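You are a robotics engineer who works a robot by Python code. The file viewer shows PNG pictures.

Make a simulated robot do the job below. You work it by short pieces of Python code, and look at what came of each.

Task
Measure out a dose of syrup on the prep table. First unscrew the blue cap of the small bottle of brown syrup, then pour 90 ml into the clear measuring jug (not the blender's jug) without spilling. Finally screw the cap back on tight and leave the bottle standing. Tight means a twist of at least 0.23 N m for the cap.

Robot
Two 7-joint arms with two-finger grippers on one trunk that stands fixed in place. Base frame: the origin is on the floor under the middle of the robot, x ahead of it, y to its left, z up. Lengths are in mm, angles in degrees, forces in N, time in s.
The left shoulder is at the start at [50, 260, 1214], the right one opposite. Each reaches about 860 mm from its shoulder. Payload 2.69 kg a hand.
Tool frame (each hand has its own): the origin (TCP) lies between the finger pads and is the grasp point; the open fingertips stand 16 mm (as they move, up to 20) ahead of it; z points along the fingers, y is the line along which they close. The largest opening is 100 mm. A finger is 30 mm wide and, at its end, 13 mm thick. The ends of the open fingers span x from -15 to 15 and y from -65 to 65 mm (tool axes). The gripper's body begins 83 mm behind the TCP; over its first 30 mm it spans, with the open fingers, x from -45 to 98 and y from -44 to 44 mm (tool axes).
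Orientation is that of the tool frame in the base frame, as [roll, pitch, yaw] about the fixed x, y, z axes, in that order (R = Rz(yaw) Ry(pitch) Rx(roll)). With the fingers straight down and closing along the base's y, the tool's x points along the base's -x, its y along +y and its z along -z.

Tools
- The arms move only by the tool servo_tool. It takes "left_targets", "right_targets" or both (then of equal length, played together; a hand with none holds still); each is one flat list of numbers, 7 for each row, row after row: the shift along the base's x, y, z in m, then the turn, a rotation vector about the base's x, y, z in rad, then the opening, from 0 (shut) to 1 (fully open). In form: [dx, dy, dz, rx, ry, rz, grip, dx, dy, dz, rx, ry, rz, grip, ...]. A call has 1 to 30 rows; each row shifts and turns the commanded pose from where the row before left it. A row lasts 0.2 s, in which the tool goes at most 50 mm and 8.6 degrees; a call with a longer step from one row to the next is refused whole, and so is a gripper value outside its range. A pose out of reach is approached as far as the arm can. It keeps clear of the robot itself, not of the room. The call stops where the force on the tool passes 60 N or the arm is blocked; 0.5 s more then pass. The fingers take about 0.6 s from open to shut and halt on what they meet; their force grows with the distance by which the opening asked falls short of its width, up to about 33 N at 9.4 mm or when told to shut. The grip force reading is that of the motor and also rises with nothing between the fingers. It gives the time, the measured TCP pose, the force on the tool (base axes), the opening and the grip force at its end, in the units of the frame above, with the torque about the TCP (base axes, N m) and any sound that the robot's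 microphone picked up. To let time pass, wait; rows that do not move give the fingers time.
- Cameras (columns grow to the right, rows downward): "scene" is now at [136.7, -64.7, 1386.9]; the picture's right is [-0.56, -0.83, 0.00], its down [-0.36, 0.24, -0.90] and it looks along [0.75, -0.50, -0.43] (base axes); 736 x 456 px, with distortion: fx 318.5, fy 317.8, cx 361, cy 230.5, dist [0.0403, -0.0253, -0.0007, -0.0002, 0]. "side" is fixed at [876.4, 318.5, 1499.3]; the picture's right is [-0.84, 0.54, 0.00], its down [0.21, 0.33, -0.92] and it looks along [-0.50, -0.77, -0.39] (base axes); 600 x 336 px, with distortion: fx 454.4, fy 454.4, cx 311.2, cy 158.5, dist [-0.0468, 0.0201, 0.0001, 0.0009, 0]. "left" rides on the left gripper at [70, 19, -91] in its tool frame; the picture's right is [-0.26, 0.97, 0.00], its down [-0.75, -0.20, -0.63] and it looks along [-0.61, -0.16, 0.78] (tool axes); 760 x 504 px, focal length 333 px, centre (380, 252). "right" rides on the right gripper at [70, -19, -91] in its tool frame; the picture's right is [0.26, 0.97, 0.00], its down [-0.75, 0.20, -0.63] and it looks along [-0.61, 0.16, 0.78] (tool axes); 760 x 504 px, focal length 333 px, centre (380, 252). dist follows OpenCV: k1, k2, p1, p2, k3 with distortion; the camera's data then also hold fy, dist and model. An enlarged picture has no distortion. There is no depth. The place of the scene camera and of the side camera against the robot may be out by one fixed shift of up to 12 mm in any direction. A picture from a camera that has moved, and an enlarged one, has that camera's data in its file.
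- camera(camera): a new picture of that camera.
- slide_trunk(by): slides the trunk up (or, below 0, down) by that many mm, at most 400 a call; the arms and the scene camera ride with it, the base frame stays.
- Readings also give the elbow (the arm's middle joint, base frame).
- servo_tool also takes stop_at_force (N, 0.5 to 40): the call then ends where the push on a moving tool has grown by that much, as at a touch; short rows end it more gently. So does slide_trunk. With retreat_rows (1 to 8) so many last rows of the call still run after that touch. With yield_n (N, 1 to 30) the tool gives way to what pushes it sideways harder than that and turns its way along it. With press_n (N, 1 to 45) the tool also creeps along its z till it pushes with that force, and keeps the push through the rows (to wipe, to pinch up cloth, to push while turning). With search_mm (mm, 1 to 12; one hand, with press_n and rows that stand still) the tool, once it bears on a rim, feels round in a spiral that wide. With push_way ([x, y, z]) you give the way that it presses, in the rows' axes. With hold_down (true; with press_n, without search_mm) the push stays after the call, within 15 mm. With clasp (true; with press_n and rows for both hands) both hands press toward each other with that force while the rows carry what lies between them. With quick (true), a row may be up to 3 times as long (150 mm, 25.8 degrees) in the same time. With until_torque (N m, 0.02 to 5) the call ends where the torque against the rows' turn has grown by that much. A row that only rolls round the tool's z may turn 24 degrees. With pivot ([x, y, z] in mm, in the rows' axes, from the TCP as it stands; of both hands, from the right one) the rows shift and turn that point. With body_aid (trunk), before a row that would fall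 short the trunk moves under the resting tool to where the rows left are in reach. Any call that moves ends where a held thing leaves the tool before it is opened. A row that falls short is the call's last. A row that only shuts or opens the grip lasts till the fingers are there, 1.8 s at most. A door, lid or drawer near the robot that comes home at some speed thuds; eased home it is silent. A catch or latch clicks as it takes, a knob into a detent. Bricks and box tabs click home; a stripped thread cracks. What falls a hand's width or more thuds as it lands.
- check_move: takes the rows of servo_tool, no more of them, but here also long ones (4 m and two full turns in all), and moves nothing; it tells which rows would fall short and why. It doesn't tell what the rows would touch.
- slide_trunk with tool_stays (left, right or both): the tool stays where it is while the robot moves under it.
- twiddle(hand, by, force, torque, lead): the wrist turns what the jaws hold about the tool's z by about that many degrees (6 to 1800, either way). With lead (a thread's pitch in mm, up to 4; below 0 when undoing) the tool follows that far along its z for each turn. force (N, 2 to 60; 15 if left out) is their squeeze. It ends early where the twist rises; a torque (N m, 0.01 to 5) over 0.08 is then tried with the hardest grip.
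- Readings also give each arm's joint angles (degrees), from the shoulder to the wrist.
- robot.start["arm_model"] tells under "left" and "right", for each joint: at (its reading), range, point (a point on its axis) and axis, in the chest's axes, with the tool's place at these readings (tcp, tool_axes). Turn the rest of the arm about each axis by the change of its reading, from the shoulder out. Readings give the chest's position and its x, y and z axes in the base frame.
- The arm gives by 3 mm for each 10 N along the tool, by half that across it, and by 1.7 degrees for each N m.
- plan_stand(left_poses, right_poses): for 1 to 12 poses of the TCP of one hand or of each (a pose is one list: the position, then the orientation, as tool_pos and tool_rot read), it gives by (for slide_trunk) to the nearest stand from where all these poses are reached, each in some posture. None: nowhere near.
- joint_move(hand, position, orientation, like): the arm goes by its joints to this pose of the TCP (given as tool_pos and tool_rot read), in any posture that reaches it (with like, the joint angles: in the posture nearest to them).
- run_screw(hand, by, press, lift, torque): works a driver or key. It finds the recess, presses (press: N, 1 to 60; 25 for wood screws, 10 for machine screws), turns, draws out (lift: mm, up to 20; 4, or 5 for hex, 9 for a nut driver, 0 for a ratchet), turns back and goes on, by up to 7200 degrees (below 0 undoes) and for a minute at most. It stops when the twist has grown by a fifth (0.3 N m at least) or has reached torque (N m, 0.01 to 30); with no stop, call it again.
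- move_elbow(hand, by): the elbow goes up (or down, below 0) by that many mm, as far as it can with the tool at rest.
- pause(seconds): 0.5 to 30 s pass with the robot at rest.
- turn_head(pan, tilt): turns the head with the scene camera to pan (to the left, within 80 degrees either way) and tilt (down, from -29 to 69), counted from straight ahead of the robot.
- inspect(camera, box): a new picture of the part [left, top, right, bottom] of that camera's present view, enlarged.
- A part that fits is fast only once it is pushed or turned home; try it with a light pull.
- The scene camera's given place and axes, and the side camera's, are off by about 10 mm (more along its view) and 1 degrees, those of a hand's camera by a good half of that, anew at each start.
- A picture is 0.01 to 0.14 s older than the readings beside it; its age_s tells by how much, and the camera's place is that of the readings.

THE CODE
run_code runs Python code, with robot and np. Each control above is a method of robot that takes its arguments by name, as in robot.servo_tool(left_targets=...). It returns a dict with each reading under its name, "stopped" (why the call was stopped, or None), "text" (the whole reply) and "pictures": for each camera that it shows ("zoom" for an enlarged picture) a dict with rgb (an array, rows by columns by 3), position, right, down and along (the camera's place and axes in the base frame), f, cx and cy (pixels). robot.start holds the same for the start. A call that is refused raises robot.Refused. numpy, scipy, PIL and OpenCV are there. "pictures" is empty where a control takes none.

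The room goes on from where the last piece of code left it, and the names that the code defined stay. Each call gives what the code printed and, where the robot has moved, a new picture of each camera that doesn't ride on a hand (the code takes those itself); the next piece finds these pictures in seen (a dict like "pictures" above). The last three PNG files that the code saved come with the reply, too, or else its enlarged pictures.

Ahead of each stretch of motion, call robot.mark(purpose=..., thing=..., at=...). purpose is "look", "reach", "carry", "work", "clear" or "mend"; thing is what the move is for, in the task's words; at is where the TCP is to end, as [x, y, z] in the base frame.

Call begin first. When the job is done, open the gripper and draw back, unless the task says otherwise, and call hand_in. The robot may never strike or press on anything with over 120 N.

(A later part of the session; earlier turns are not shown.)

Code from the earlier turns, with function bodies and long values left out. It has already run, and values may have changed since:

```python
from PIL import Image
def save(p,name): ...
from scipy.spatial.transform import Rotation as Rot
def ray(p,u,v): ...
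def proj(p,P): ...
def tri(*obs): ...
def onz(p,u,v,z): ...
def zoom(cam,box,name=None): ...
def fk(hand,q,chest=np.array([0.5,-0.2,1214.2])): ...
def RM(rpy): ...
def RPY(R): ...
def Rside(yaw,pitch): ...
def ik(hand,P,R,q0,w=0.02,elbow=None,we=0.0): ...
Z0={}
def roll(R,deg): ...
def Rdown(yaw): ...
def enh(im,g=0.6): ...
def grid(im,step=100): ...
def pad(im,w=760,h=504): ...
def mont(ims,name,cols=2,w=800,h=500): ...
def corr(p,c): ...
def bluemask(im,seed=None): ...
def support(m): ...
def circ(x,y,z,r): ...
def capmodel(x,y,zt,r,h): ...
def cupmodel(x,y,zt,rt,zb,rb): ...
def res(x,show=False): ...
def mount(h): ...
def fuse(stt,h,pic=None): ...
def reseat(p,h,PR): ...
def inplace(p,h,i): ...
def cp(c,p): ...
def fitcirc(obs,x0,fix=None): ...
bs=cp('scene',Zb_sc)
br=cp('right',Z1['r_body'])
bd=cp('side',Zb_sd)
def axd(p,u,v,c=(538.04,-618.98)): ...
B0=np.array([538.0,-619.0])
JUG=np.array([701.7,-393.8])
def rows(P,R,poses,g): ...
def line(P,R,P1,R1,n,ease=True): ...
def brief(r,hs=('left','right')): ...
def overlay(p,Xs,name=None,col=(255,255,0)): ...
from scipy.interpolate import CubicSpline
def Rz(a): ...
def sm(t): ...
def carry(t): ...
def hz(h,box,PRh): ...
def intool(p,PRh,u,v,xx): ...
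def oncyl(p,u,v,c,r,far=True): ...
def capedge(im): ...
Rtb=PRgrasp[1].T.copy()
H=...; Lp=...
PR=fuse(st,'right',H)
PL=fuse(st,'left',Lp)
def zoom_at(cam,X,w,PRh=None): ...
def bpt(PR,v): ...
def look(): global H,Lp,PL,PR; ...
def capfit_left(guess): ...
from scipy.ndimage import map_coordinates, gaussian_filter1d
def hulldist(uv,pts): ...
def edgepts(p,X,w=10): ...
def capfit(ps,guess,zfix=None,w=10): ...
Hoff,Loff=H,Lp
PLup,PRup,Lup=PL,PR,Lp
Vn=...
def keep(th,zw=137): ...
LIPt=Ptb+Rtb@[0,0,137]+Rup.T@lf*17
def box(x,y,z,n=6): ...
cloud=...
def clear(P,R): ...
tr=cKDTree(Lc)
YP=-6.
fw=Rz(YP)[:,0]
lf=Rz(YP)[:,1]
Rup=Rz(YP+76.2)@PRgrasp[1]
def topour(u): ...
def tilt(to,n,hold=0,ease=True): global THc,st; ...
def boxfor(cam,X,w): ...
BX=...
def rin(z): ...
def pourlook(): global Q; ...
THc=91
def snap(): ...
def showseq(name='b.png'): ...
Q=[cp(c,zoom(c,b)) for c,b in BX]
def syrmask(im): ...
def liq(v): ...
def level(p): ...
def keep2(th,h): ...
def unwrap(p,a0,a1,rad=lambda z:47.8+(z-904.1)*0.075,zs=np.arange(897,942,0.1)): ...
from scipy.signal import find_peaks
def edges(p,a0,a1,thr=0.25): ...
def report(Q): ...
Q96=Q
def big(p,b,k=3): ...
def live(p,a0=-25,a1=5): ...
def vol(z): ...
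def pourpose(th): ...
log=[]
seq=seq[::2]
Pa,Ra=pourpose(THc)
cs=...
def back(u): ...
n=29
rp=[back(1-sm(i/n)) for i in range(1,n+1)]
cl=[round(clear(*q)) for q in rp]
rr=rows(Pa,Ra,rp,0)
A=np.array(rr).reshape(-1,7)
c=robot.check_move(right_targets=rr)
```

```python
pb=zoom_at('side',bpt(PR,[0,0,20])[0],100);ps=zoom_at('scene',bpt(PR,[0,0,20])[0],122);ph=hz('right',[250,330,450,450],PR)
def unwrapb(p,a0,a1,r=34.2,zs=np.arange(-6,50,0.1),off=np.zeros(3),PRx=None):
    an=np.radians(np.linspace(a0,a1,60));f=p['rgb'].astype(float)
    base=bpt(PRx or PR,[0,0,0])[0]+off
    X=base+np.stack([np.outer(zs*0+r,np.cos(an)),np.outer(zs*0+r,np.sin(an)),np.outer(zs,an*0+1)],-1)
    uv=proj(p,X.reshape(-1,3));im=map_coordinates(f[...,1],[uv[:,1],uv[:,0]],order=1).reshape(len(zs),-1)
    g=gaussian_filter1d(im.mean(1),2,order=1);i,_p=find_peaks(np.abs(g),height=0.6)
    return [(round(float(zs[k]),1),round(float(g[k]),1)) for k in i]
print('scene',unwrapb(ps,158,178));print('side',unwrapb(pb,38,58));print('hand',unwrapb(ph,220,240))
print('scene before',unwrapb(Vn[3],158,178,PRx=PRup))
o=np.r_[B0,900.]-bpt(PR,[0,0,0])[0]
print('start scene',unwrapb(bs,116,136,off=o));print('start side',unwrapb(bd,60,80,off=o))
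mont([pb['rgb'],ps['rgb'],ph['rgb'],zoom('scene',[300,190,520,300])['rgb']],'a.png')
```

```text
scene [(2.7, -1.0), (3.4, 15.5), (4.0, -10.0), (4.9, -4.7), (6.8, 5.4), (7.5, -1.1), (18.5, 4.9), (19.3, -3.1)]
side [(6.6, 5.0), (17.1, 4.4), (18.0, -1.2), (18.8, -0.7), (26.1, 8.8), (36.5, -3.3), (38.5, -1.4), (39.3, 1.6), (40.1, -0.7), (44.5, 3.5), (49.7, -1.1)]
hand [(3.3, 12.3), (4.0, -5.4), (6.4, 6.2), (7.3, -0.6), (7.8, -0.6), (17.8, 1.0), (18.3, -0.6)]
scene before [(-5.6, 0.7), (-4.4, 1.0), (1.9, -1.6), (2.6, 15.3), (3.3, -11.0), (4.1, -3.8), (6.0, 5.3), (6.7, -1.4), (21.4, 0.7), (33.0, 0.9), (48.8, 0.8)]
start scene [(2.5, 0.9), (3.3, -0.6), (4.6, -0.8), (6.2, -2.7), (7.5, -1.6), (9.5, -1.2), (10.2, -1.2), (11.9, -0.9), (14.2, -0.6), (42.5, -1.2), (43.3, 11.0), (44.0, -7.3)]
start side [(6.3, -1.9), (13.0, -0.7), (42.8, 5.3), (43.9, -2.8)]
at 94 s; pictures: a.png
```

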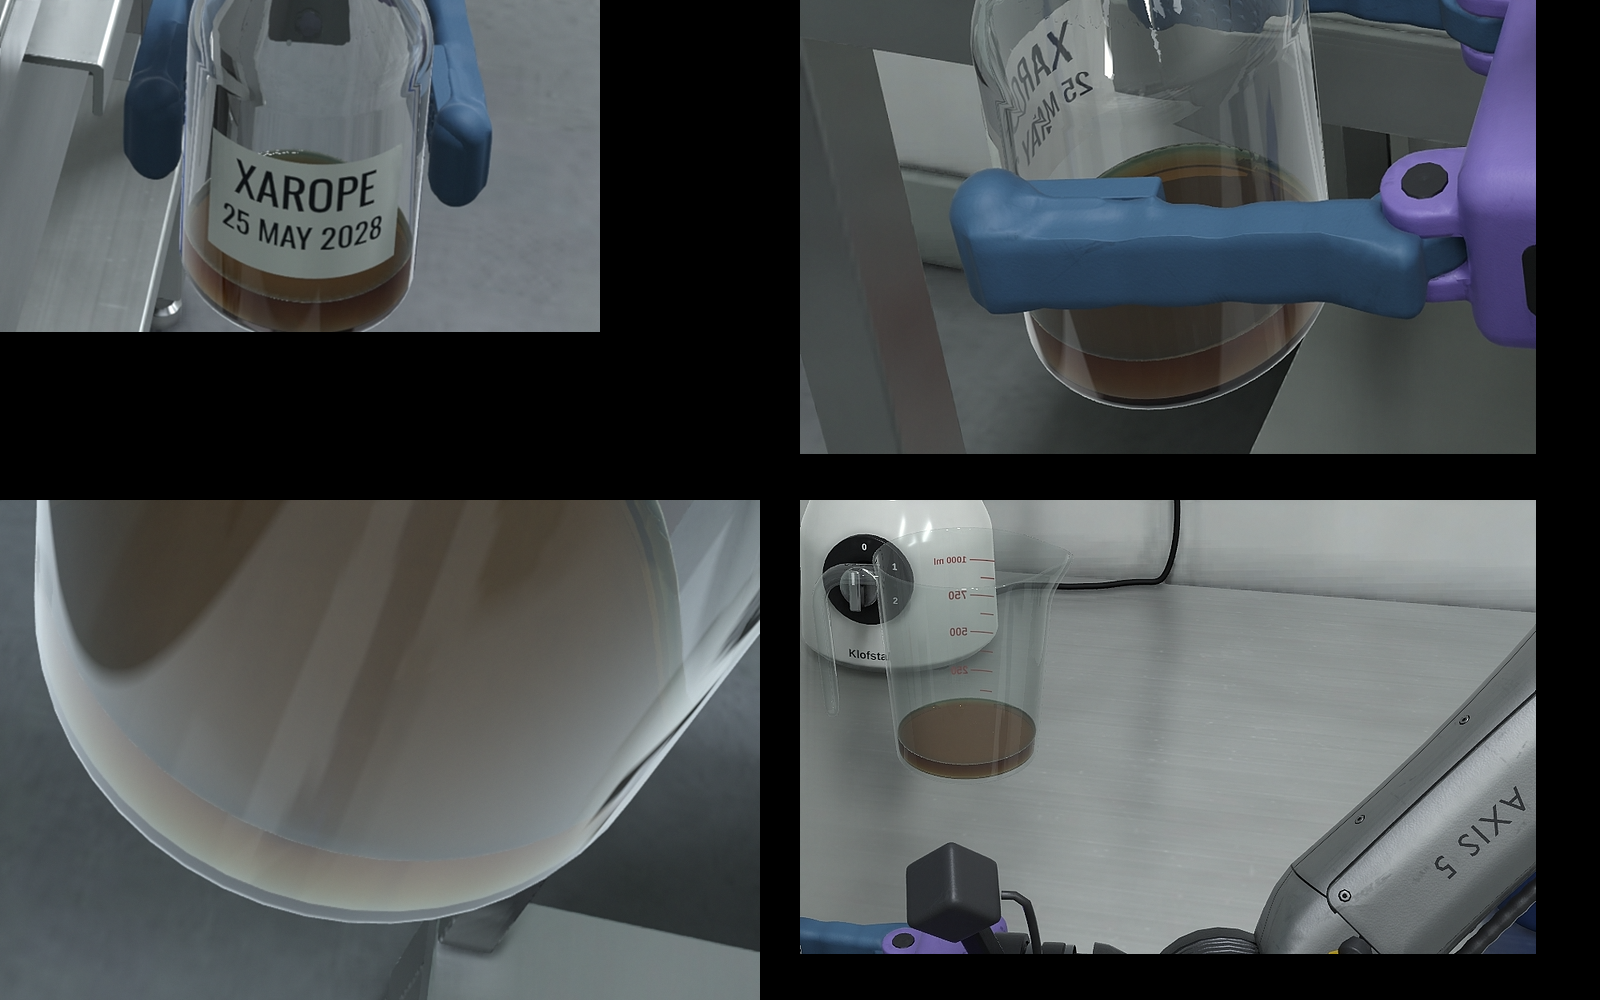

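```python
Q=[cp(c,zoom(c,b)) for c,b in BX[:2]];report(Q)
Image.fromarray(np.hstack([big(Q[0],(235,110,505,335)),big(Q[1],(110,60,380,285))])).save('a.png')
# all marks, on the outer wall
zs,im=unwrap(cp('scene',Z0['sc_jug']),-50,-45,rad=lambda z:52.3+(z-920.7)*0.068,zs=np.arange(910,1030,0.1));g=gaussian_filter1d((im[...,0]-im[...,1]).mean(1),3);i,_p=find_peaks(g,prominence=8);print(zs[i])
if len(i)==8:
    pf=np.polyfit(zs[i],np.arange(125,1001,125),3);print([ (z,round(np.polyval(pf,z),1)) for z in (904,904.5,905,916,916.5,917)], np.sqrt(np.polyval(np.polyder(pf),916)*1000/np.pi))
```

```text
scene far [(911.4, 0.4), (912.0, 0.4), (912.9, 0.4), (914.9, -0.9), (916.0, 4.2), (917.2, -0.4), (921.3, 0.3), (922.2, -7.3), (923.0, 7.3), (923.9, -0.3), (932.4, -0.3), (938.0, -4.6), (938.9, 4.7), (939.9, -0.4)]
scene far mid [(910.8, 0.4), (912.8, 0.5), (914.8, -0.8), (916.1, 4.2), (917.3, -0.3), (935.5, -1.6), (936.6, 0.7), (937.9, -1.5), (938.9, 1.1), (940.2, -0.5), (941.5, 0.4)]
scene near [(899.6, -0.9), (900.4, 0.9), (901.0, -0.5), (903.1, 1.1), (904.0, -9.0), (904.9, 2.0), (906.1, -1.9), (907.4, -0.5), (908.1, -0.5), (909.4, -0.3), (915.0, -0.6), (915.8, 6.0), (916.7, -2.5)]
side far [(909.0, -1.1), (909.8, 0.6), (913.0, 1.8), (914.7, -0.7), (916.0, 4.1)]
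side near [(899.0, -1.5), (899.8, 0.8), (902.6, 0.3), (903.7, -8.3), (904.9, 1.3), (905.9, -1.4), (909.3, -0.3), (915.5, 5.6), (916.4, -2.7)]
[ 921.   937.   952.5  967.3  981.5  995.3 1008.6 1021.6]
[(904, np.float64(-0.5)), (904.5, np.float64(3.1)), (905, np.float64(6.7)), (916, np.float64(87.6)), (916.5, np.float64(91.3)), (917, np.float64(95.1))] 48.770691623500824
at 94 s; pictures: a.png
```

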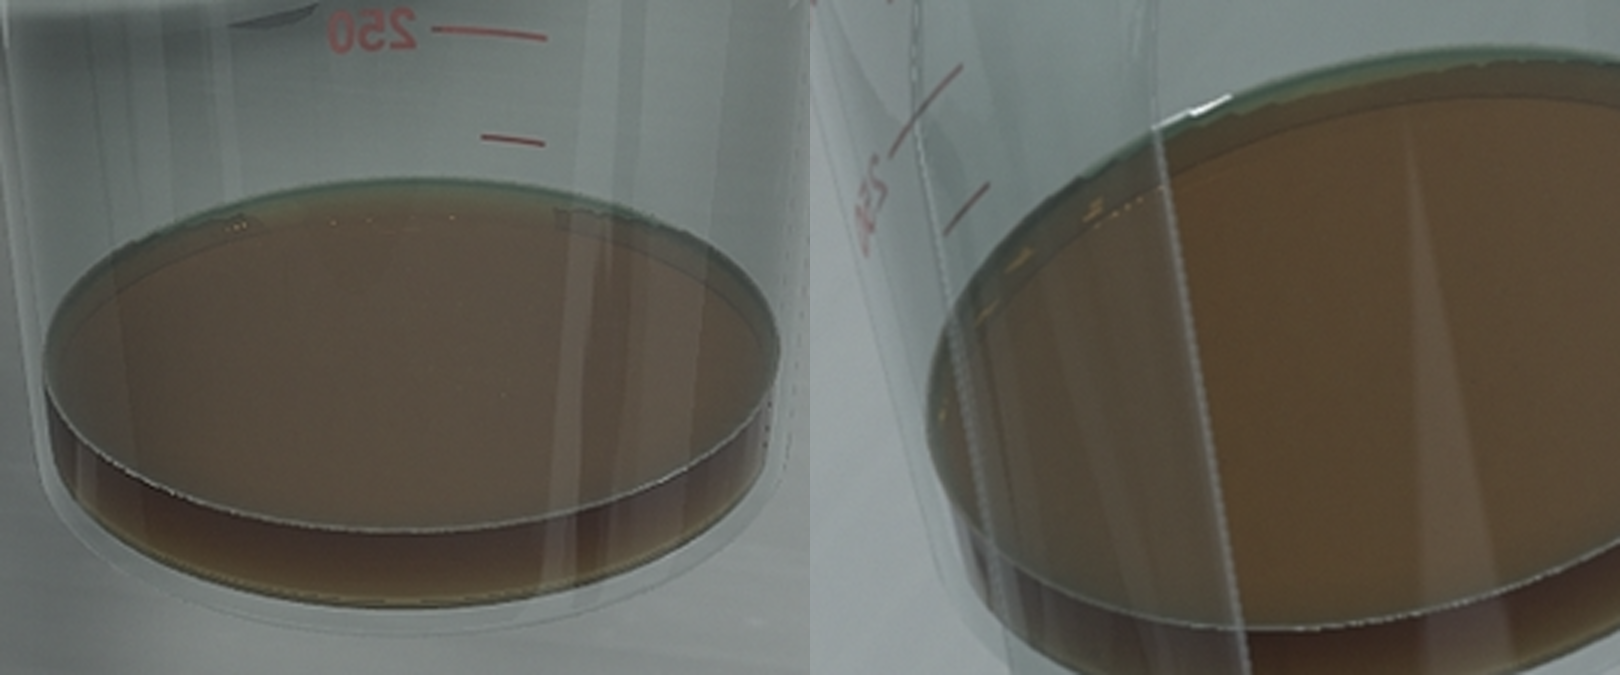

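```python
def radial(p,z0,z1,PRx=None):
    base=bpt(PRx or PR,[0,0,0])[0];o=p['position'][:2]-base[:2];D=np.linalg.norm(o);a0=np.arctan2(o[1],o[0])
    bs_=np.arange(-40,40,0.05);zs=np.linspace(z0,z1,120)
    an=a0+np.sign(bs_+1e-9)*np.arccos(np.abs(bs_)/D)
    X=base+np.stack([np.outer(zs*0+1,np.abs(bs_)*np.cos(an)),np.outer(zs*0+1,np.abs(bs_)*np.sin(an)),np.outer(zs[::-1],an*0+1)],-1)
    uv=proj(p,X.reshape(-1,3));f=p['rgb'].astype(float)
    im=np.stack([map_coordinates(f[...,k],[uv[:,1],uv[:,0]],order=1).reshape(len(zs),-1) for k in range(3)],-1)
    g=np.abs(gaussian_filter1d(im[...,1],2,axis=1,order=1)).mean(0);i,_p=find_peaks(g,prominence=0.3)
    print([(round(float(bs_[k]),2),round(float(g[k]),1)) for k in i if abs(bs_[k])>29])
    return im.astype(np.uint8)
p1=hz('right',[240,130,560,340],PR);p2=zoom_at('scene',bpt(PR,[0,0,80])[0],122);p3=zoom_at('side',bpt(PR,[0,0,70])[0],100)
Image.fromarray(np.vstack([radial(p1,72,86),radial(p2,74,86),radial(p3,72,86),radial(pb,22,42),radial(hz('right',[240,250,480,410],PR),22,42),radial(bs,50,85),radial(bd,50,85),radial(br,50,85)])).save('a.png')
mont([p1['rgb'],p2['rgb'],p3['rgb']],'b.png')
```

```text
[(-37.7, 0.7), (-35.05, 2.4), (-34.5, 2.1), (-32.15, 3.1), (-31.55, 2.3), (-30.15, 1.8), (31.05, 2.0), (31.6, 2.1), (32.6, 1.8), (34.1, 4.9), (34.5, 9.0), (34.8, 13.4), (35.65, 0.6), (38.7, 0.7)]
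[(-34.15, 7.7), (-33.55, 2.9), (-33.05, 2.3), (-31.35, 1.7), (-30.35, 2.1), (-29.55, 2.6), (30.95, 2.3), (31.7, 3.3), (32.45, 3.0), (34.25, 1.6), (34.9, 4.5), (35.25, 6.5), (35.6, 8.8)]
[(-36.2, 9.4), (-35.5, 3.0), (-34.3, 1.9), (-32.05, 3.8), (-31.45, 3.8), (-29.5, 5.2), (29.15, 2.0), (30.7, 3.8), (31.8, 3.2), (33.8, 3.2), (38.8, 1.3)]
[(-38.45, 3.1), (-36.85, 3.9), (-36.1, 2.6), (-35.6, 4.7), (-34.95, 1.2), (-33.8, 2.3), (-33.2, 2.3), (-30.9, 0.9), (30.65, 1.7), (31.3, 2.0), (31.8, 1.9), (32.85, 6.2), (33.5, 8.7), (35.25, 1.4)]
[(-34.9, 18.8), (-34.5, 7.4), (-32.05, 1.0), (31.2, 1.6), (31.75, 2.1), (33.0, 2.8), (33.5, 2.8), (34.15, 10.5), (34.5, 7.2), (34.85, 16.7)]
[]
[]
[]
at 94 s; pictures: a.png, b.png
```

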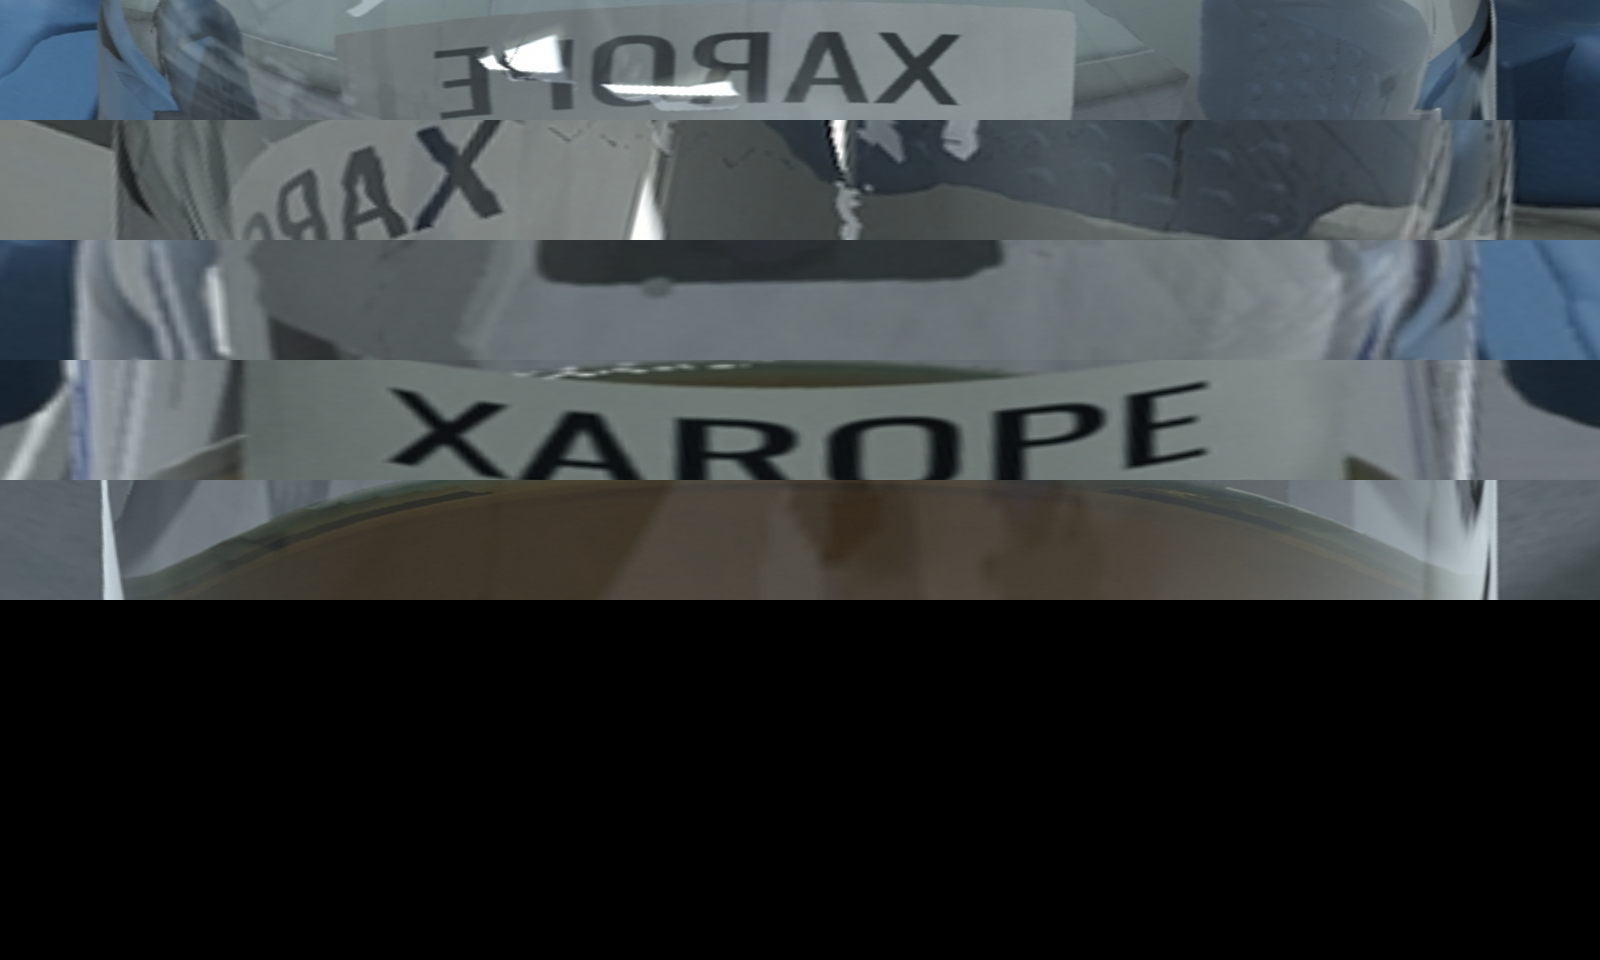

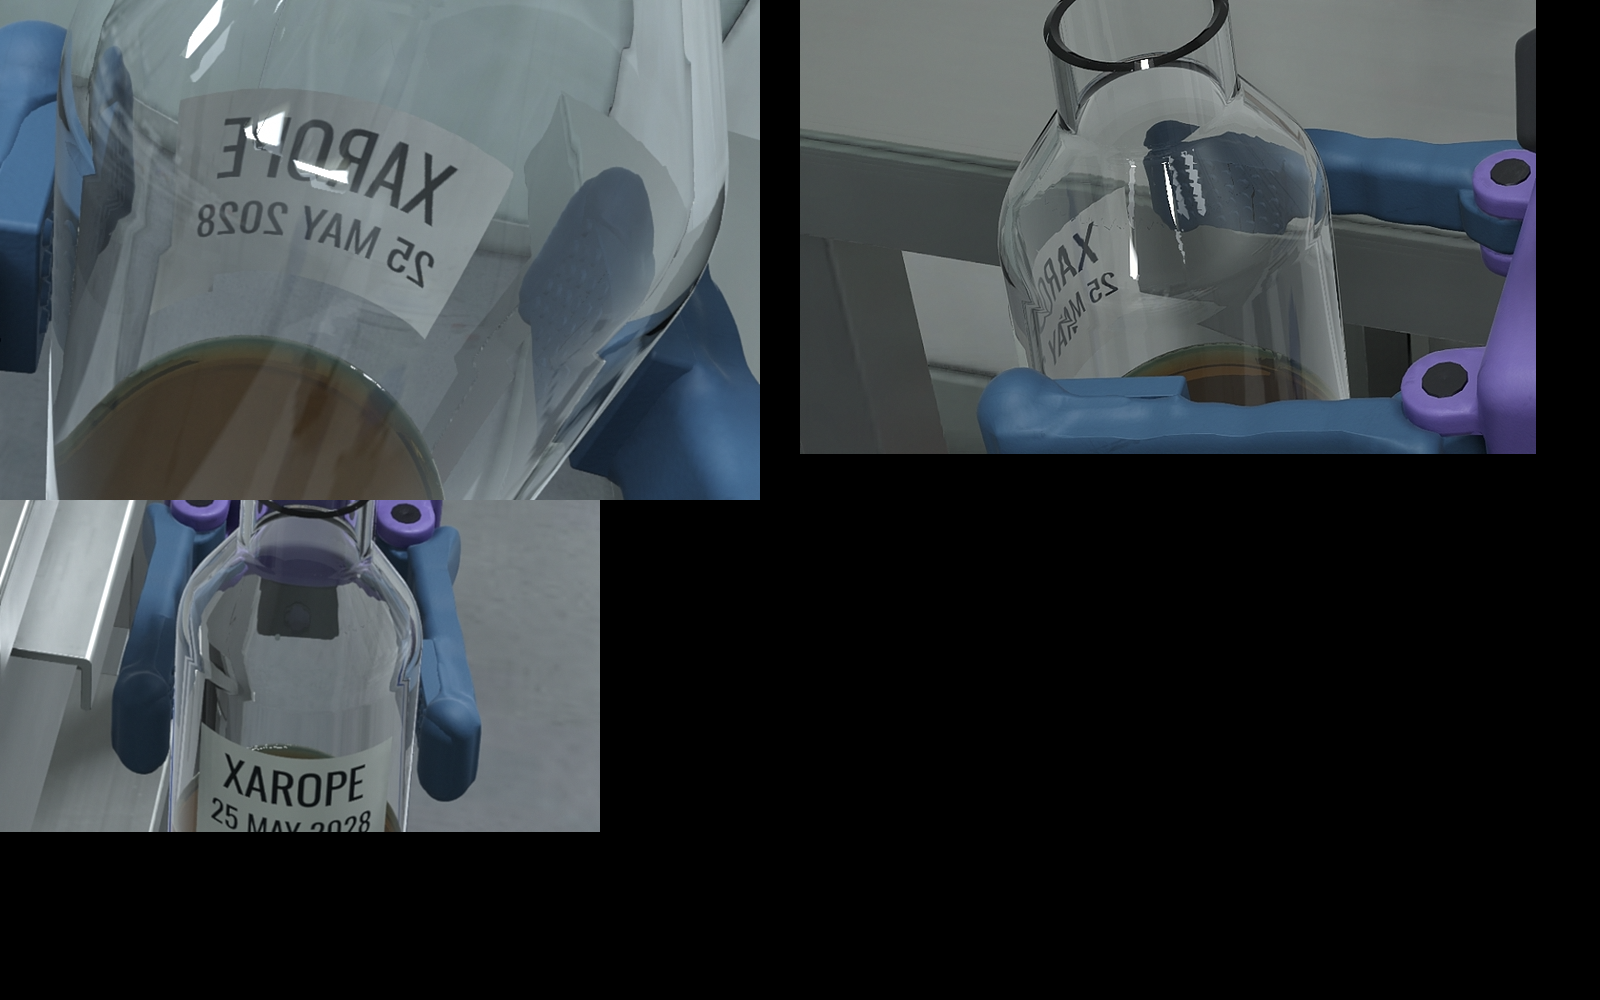

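```python
n=29;rp=[back(sm(i/n)) for i in range(1,n+1)];rp[-1]=pourpose(88)
cl=[round(clear(*q)) for q in rp]
rr=rows(*PRup,rp,0)
c=robot.check_move(right_targets=rr+rows(*rp[-1],[pourpose(106)],0));print(c['text'],min(cl))
if c['text'].startswith('every row') and min(cl)>=8:
    robot.mark(purpose='carry',thing='small bottle of brown syrup',at=[float(v) for v in rp[-1][0].round()])
    st=robot.servo_tool(right_targets=rr);brief(st,['right']);THc=88
    PR=fuse(st,'right');lip=PR[0]+PR[1]@LIPt;print('lip',lip)
    if st['stopped'] is None and np.linalg.norm(lip[:2]-JUG)<10:
        robot.mark(purpose='work',thing='pour 90 ml of syrup into the clear measuring jug',at=[float(v) for v in pourpose(104)[0].round()])
        seq=[];tilt(103.9,9);snap();log=[]
        for i in range(8):
            st=robot.pause(seconds=0.5);snap();v=vol(live(seq[-1][1]))
            im=seq[-1][2]['rgb'][215:260,270:320].astype(int);run=bool(((im[...,0]-im[...,2])>40).sum()>5)
            log.append((st['time_s'],round(v,1),run))
            if v>=98:
                tilt(88,5);break
            if not run and i>2: break
        print(log)
        pourlook();report(Q);seq=seq[::2];showseq()
```

```text
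every row is in reach 9
t 99.8 stopped None chest [-0.5, -0.3, 1108.3]
right tool_pos=[695.3, -468.0, 1106.6] tool_rot=[90.5, -2.1, 80.9] force=[-0.1, 0.2, -2.2] torque=[0.03, 0.01, 0.0] finger_gap=70.7 grip_force=31.9 joint angles=[-39.8, 141.6, 6.5, 93.4, -15.8, -41.3, -109.7] elbow=[229.8, -463.5, 1294.2]
>> right joints allow a turn about the tool's z of: [330.0, -70.0]
lip [ 697.78 -390.65 1092.79]
t 101.9 stopped None chest [1.0, 1.2, 1108.2]
right tool_pos=[696.2, -460.5, 1114.9] tool_rot=[89.5, 13.4, 80.9] force=[0.0, -0.5, -3.3] torque=[-0.01, 0.02, 0.0] finger_gap=70.7 grip_force=32.0 joint angles=[-41.2, 135.8, 14.4, 93.9, -13.6, -40.6, -135.8] elbow=[225.3, -486.0, 1277.7]
>> right joints allow a turn about the tool's z of: [350.0, -50.0]
t 104.5 stopped None chest [0.8, 1.0, 1108.2]
right tool_pos=[693.5, -467.9, 1106.9] tool_rot=[90.4, -2.2, 80.9] force=[0.5, 0.2, -2.4] torque=[-0.03, 0.0, -0.03] finger_gap=70.7 grip_force=32.2 joint angles=[-43.4, 131.0, 19.5, 93.6, -12.9, -38.8, -126.6] elbow=[213.1, -507.4, 1257.4]
>> right joints allow a turn about the tool's z of: [330.0, -70.0]
[(102.4, 95.9, True), (103.0, 99.6, True)]
lip [ 697.65 -389.29 1091.9 ] tilt 87.9608690264984 clear 8.518669895007681
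scene far [(912.0, 0.3), (912.8, 0.3), (913.6, 0.3), (914.4, 0.3), (918.2, 4.7), (919.2, -0.4), (922.2, -6.9), (923.1, 6.6), (923.9, -0.5), (928.4, -0.3), (935.8, -0.3), (938.0, -4.4), (939.0, 4.3), (939.9, -0.3), (941.0, -0.3)]
scene far mid [(909.6, -0.3), (910.2, 0.9), (910.8, -0.8), (911.7, 0.3), (912.6, 0.3), (913.5, 0.4), (916.8, -0.3), (918.1, 4.5), (919.1, -0.5), (935.5, -1.7), (936.6, 0.7), (938.0, -1.4), (938.9, 1.1), (940.3, -0.5), (941.5, 0.4)]
scene near [(899.7, -0.9), (900.4, 0.9), (901.2, -0.7), (901.9, 0.8), (902.8, -9.4), (904.2, 2.1), (905.1, 1.6), (905.9, -1.8), (907.2, -0.4), (909.2, -0.4), (916.2, -1.1), (917.4, 6.2), (918.4, -2.8)]
side far [(910.1, -0.8), (910.9, 0.9), (912.2, 0.5), (913.3, 0.5), (916.5, -0.3), (917.6, -0.9), (918.5, 7.5), (919.5, -0.3)]
side near [(899.0, -1.5), (899.8, 0.9), (902.5, -8.9), (903.8, 1.0), (904.5, 1.1), (905.5, -1.2), (909.2, -0.3), (915.4, -0.6), (916.4, 2.0), (917.2, 2.6), (918.3, -1.0)]
at 104 s; pictures: scene, side, a.png, b.png
```

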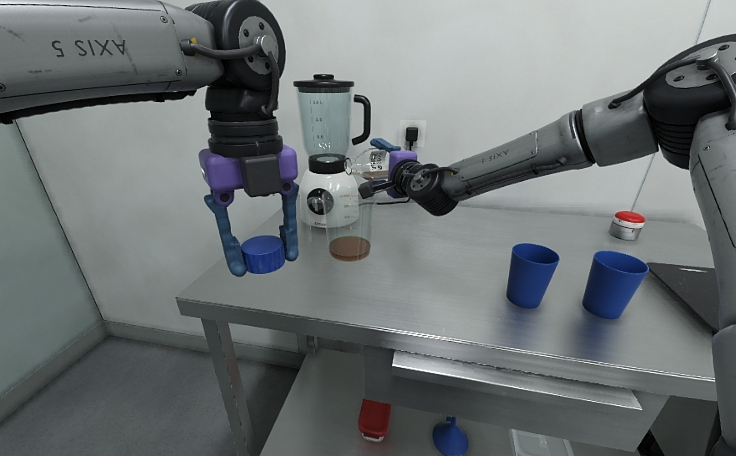

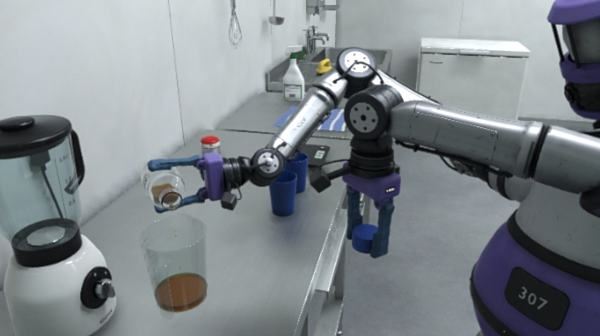

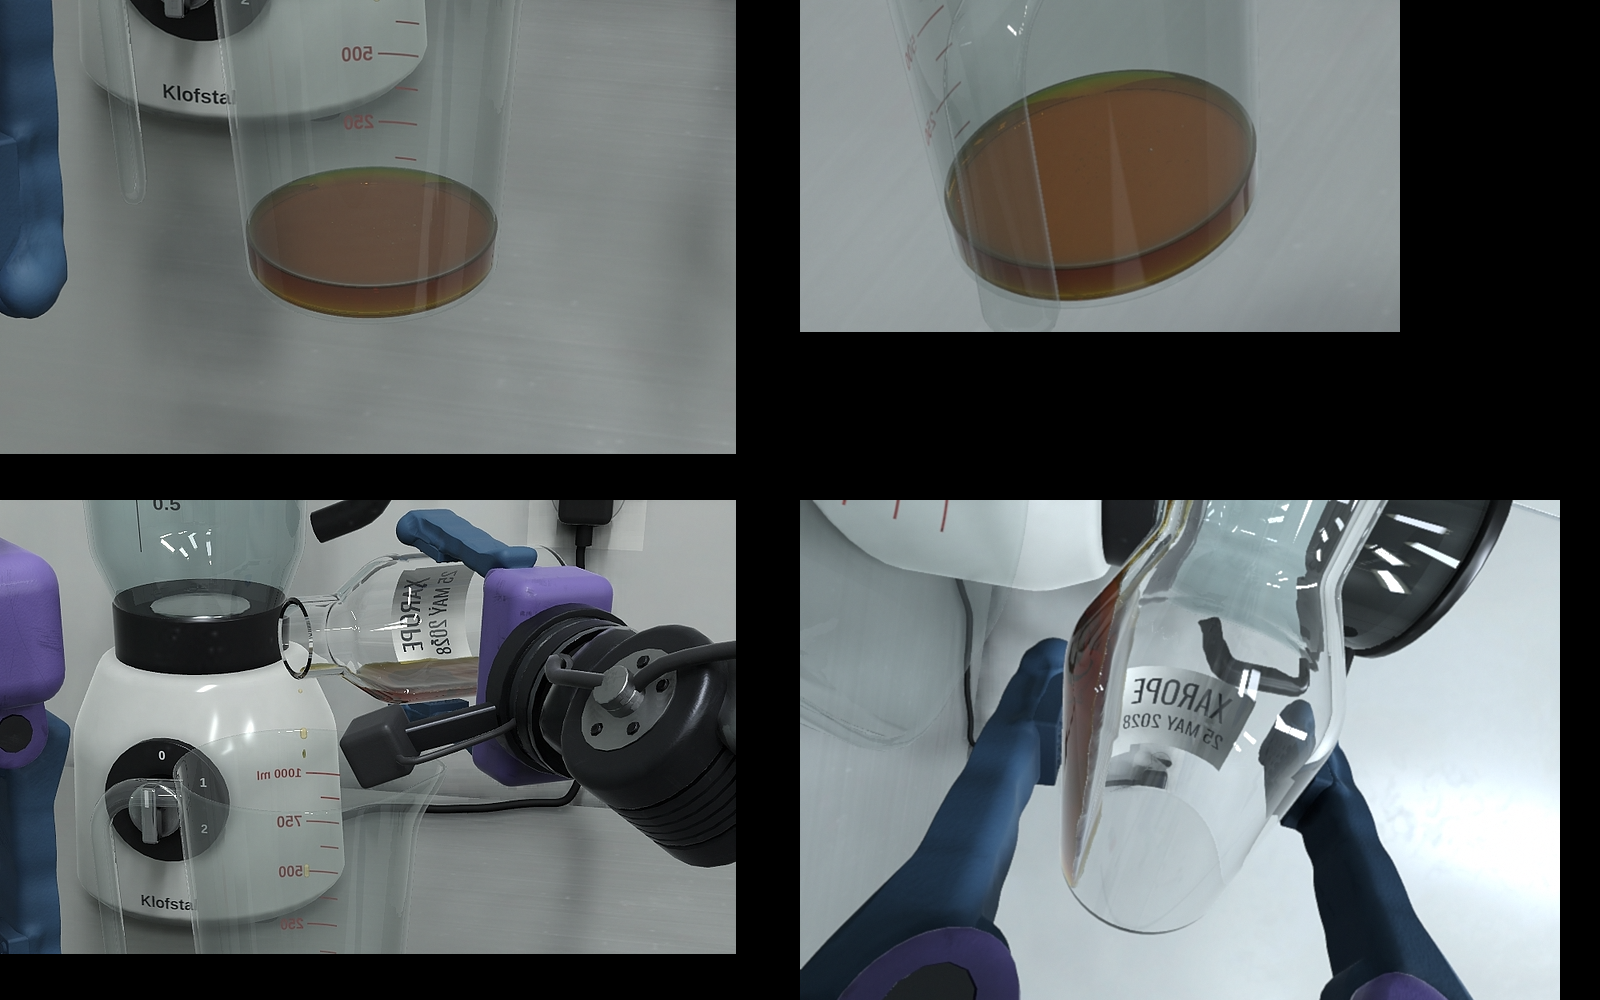

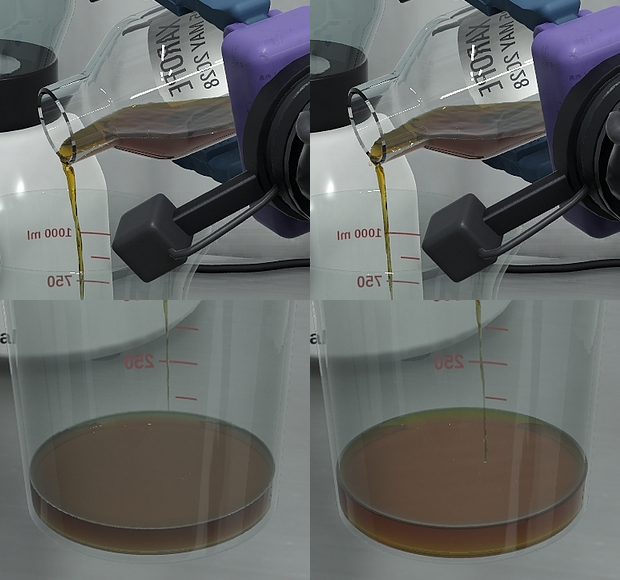

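```python
n=29;rp=[back(1-sm(i/n)) for i in range(1,n+1)];rp[-1]=PRup
rr=rows(*pourpose(88),rp,0)
c=robot.check_move(right_targets=rr);print(c['text'])
if c['text'].startswith('every row'):
    robot.mark(purpose='carry',thing='small bottle of brown syrup',at=[468,-132,975])
    st=robot.servo_tool(right_targets=rr);brief(st);look()
    ct=bpt(PR,[0,0,136.5])[0];print(PR[0],PRup[0],ct,PL[0],PLup[0],PR[1]@Rtb[:,2],PL[1][:,2])
    Vm=[zoom_at('scene',ct-[0,0,7],122),zoom_at('side',ct-[0,0,7],100),zoom_at('left',ct,250,PL)]
    Q=[cp(c,zoom(c,b)) for c,b in BX[:2]];report(Q)
    pb=zoom_at('side',bpt(PR,[0,0,20])[0],100);ps=zoom_at('scene',bpt(PR,[0,0,20])[0],122);ph=hz('right',[250,330,450,450],PR)
    print('scene',unwrapb(ps,158,178));print('side',unwrapb(pb,38,58));print('hand',unwrapb(ph,220,240))
    mont([overlay(p,[bpt(PR,circ(0,0,136.2,18.3))]) for p in Vm]+[Q[0]['rgb']],'a.png')
    mont([Lup['rgb'],Lp['rgb']],'b.png')
    p=zoom_at('left',PL[0],330,PL);X,e=capfit([p],PL[0]+[0,0,7.5]);print('cap in tool',PL[1].T@(X-PL[0]),e)
```

```text
every row is in reach
t 111.7 stopped None chest [-0.2, 0.1, 1109.1]
left tool_pos=[463.9, -134.4, 1097.1] tool_rot=[-179.7, -0.2, 0.1] force=[0.3, -0.4, 0.7] torque=[0.0, -0.02, 0.0] finger_gap=46.2 grip_force=32.8 joint angles=[122.0, -16.6, -102.4, 51.1, -53.3, 93.6, 65.5] elbow=[312.9, 146.2, 1272.9]
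right tool_pos=[466.9, -132.8, 975.5] tool_rot=[-174.1, -87.0, 44.1] force=[-0.1, 0.7, -3.1] torque=[0.03, -0.01, -0.03] finger_gap=70.7 grip_force=32.3 joint angles=[-59.9, 130.1, 26.1, 129.8, -66.8, -44.5, -24.2] elbow=[249.9, -505.9, 1204.9]
>> right joints allow a turn about the tool's z of: [200.0, -150.0]
[ 466.65 -131.72  974.77] [ 468.27 -132.2   974.21] [ 463.64 -135.22 1050.89] [ 463.88 -134.6  1097.66] [ 464.95 -135.34 1097.64] [ 0. -0.  1.] [ 0.  0. -1.]
scene far [(911.3, 0.4), (914.0, 0.4), (915.1, 0.3), (916.0, -0.8), (917.2, 4.1), (918.4, -0.3), (922.1, -6.5), (923.0, 7.0), (938.0, -4.8), (938.9, 4.8), (939.9, -0.5)]
scene far mid [(911.8, 0.4), (914.1, 0.5), (916.0, -0.9), (917.1, 4.1), (918.4, -0.4), (935.5, -1.8), (936.6, 0.8), (937.9, -1.5), (938.9, 1.0), (940.3, -0.5), (941.5, 0.5)]
scene near [(899.6, -0.9), (900.4, 0.8), (901.1, -0.4), (903.1, 1.1), (904.0, -8.8), (905.2, 1.8), (906.0, -2.0), (907.4, -0.6), (909.4, -0.3), (910.0, -0.3), (916.1, -0.7), (917.0, 6.5), (917.8, -2.7)]
side far [(909.5, -1.0), (910.3, 0.6), (914.1, 1.8), (915.9, -0.6), (917.1, 4.2)]
side near [(899.0, -1.5), (899.8, 0.8), (902.6, 0.4), (903.7, -8.5), (904.8, 1.3), (905.9, -1.3), (908.2, -0.4), (909.2, -0.3), (910.5, -0.3), (915.6, -0.3), (916.6, 5.4), (917.6, -2.7)]
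scene [(2.9, -1.2), (3.5, 15.8), (4.1, -10.4), (5.0, -4.6), (6.9, 6.0), (7.6, -1.2), (15.9, 4.8), (16.7, -3.2)]
side [(5.8, 5.6), (7.6, -0.6), (14.2, 3.8), (15.0, -0.8), (25.6, 8.0), (36.0, -3.2), (37.9, -1.4), (38.7, 1.5), (39.6, -0.7), (44.0, 3.5), (49.6, -5.3)]
hand [(3.5, 11.4), (4.2, -5.1), (6.7, 5.7), (7.6, -0.6), (8.2, -0.6)]
cap in tool [ 0.43 -0.09 -8.96] 0.7246646832528256
at 112 s; pictures: scene, side, a.png, b.png
```

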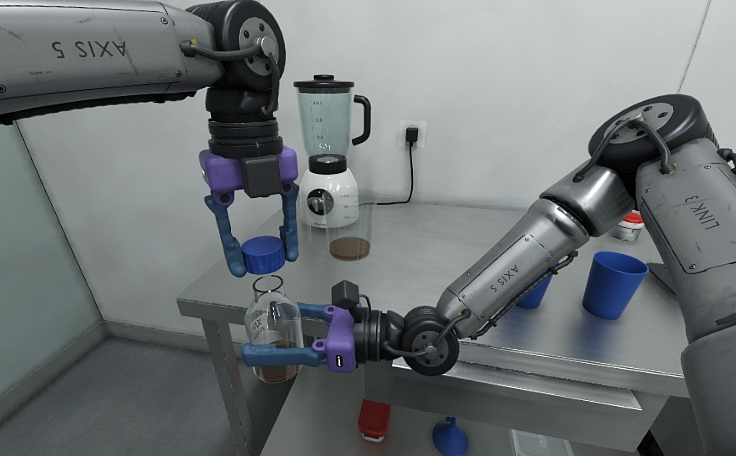

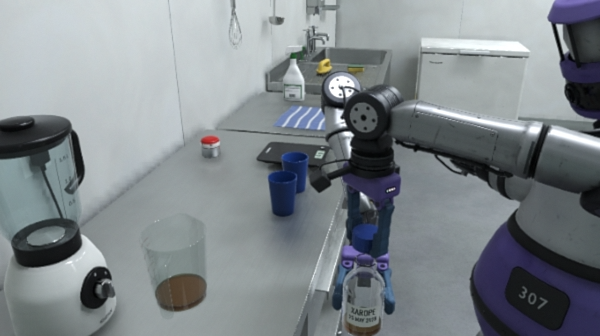

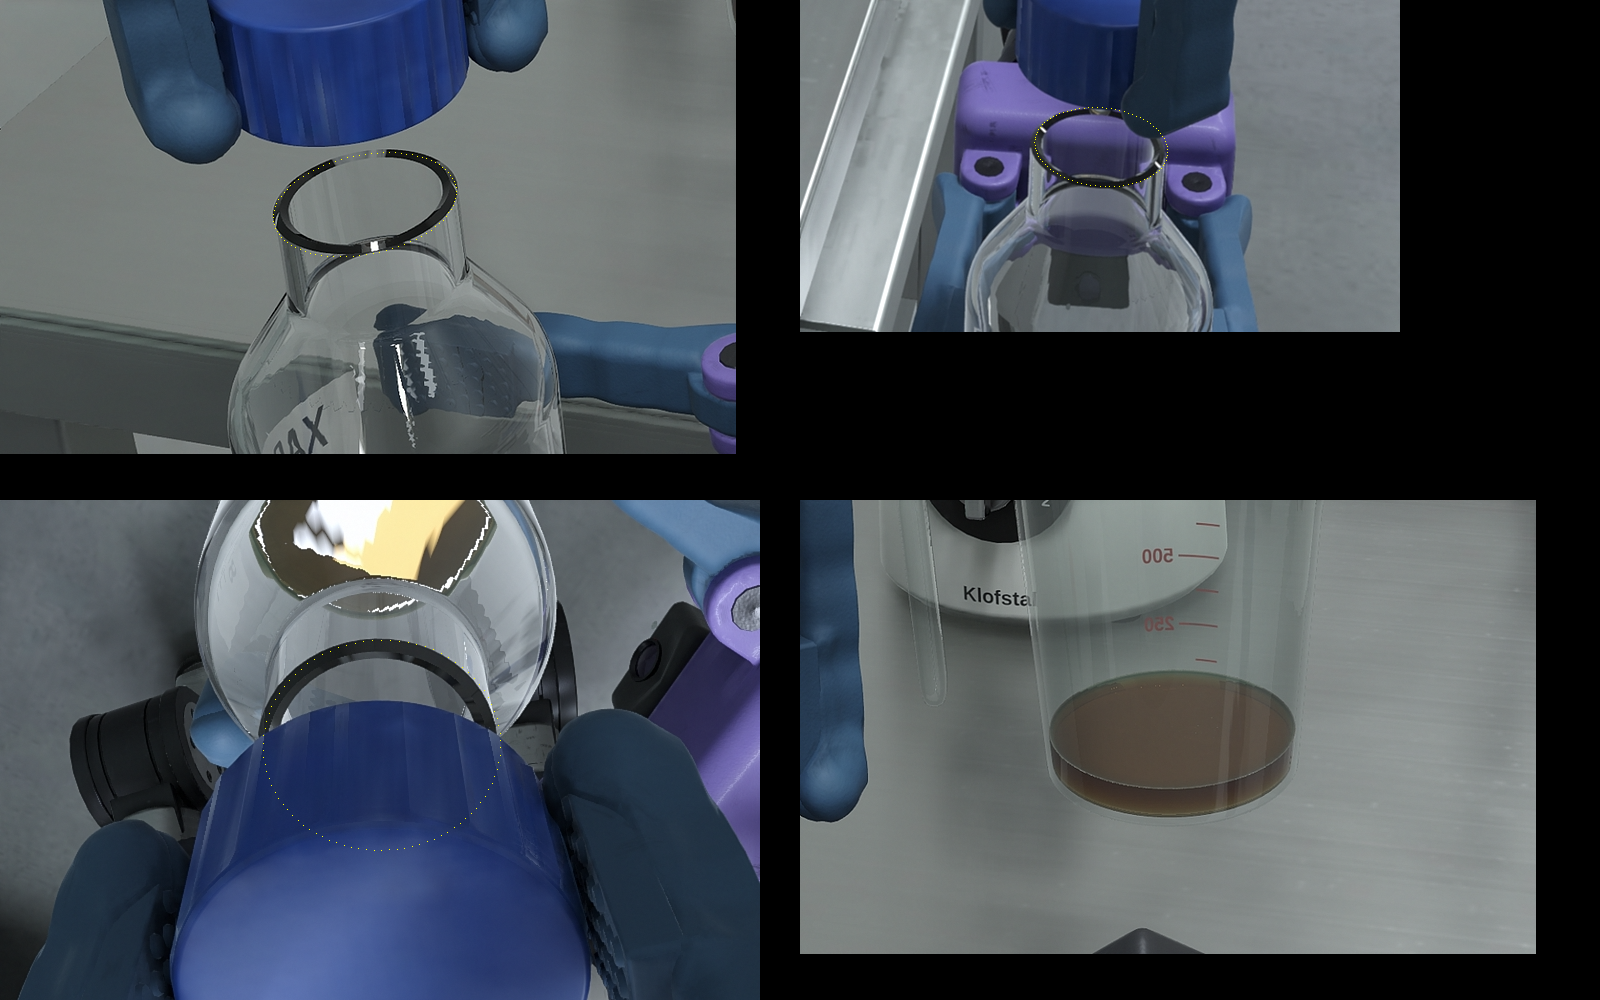

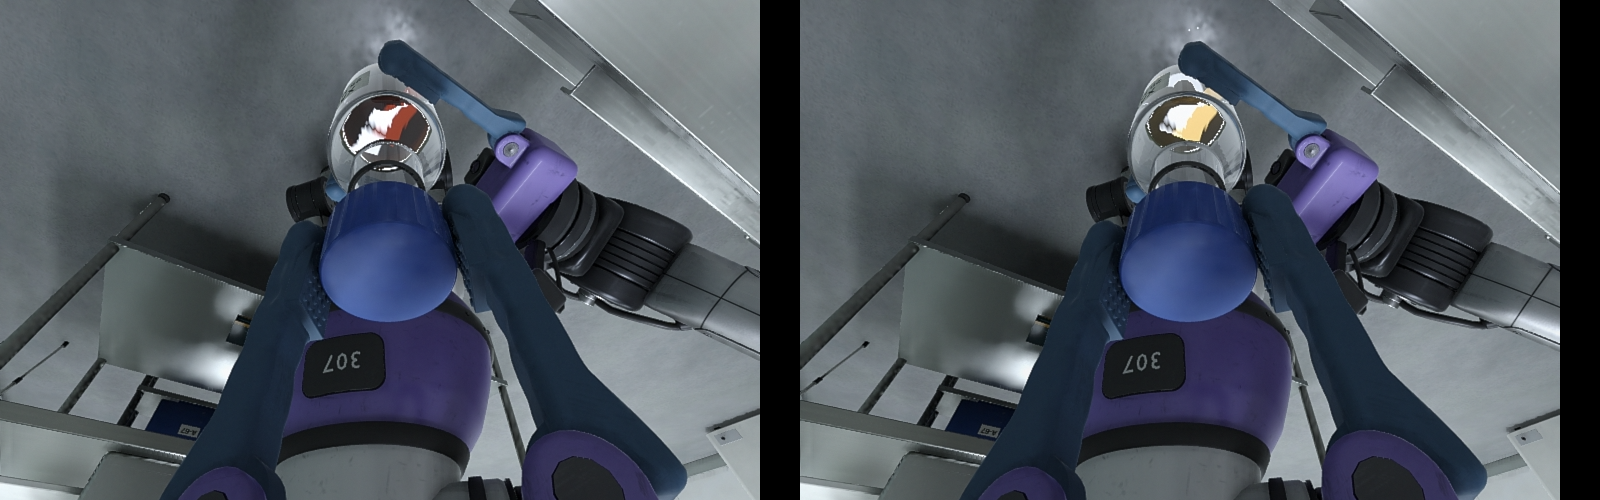

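```python
fl=hz('left',[335,0,461,84],PL);print(onz(fl,350,175,0))
robot.mark(purpose='carry',thing='blue cap',at=[464,-135,1051])
dzs=[4,5,5,5,5,5,4,3,2.5,2,1.5,1.5,1,1,1,1,1,1]
rr=sum([[-0.0003 if i==0 else 0,-0.0004 if i==0 else 0,-d/1000,0,0,0,0] for i,d in enumerate(dzs)],[])
st=robot.servo_tool(left_targets=rr,stop_at_force=3);brief(st);look();print(PL[0],bpt(PR,[0,0,142.7]))
mont([H['rgb'],Lp['rgb'],zoom_at('scene',ct,122)['rgb'],fl['rgb']],'a.png')
```

```text
[ 434.18 -154.17    0.  ]
t 116.0 stopped stopped in row 16 (left hand): the force on the tool changed by as much as was asked; the commanded pose now lies on the row's line, as far along as the tool got chest [-0.2, 0.1, 1109.1]
left tool_pos=[463.3, -136.3, 1052.1] tool_rot=[-179.7, -0.2, 0.1] force=[0.4, 0.1, 1.3] torque=[0.07, -0.03, 0.02] finger_gap=46.2 grip_force=32.3 joint angles=[118.8, -15.5, -104.5, 56.7, -55.2, 88.4, 68.0] elbow=[324.4, 154.7, 1260.1]
right tool_pos=[466.0, -131.8, 973.9] tool_rot=[-175.4, -86.9, 45.4] force=[0.2, -0.1, -3.9] torque=[-0.05, -0.03, 0.02] finger_gap=70.7 grip_force=32.1 joint angles=[-60.0, 130.1, 26.0, 129.7, -66.9, -44.5, -24.3] elbow=[249.9, -505.9, 1204.9]
>> left joints allow a turn about the tool's z of: [240.0, -110.0]
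>> stopped in row 16 (left hand): the force on the tool changed by as much as was asked; the commanded pose now lies on the row's line, as far along as the tool got
[ 463.6  -135.83 1051.82] [[ 463.33 -135.59 1056.04]]
at 116 s; pictures: scene, side, a.png
```

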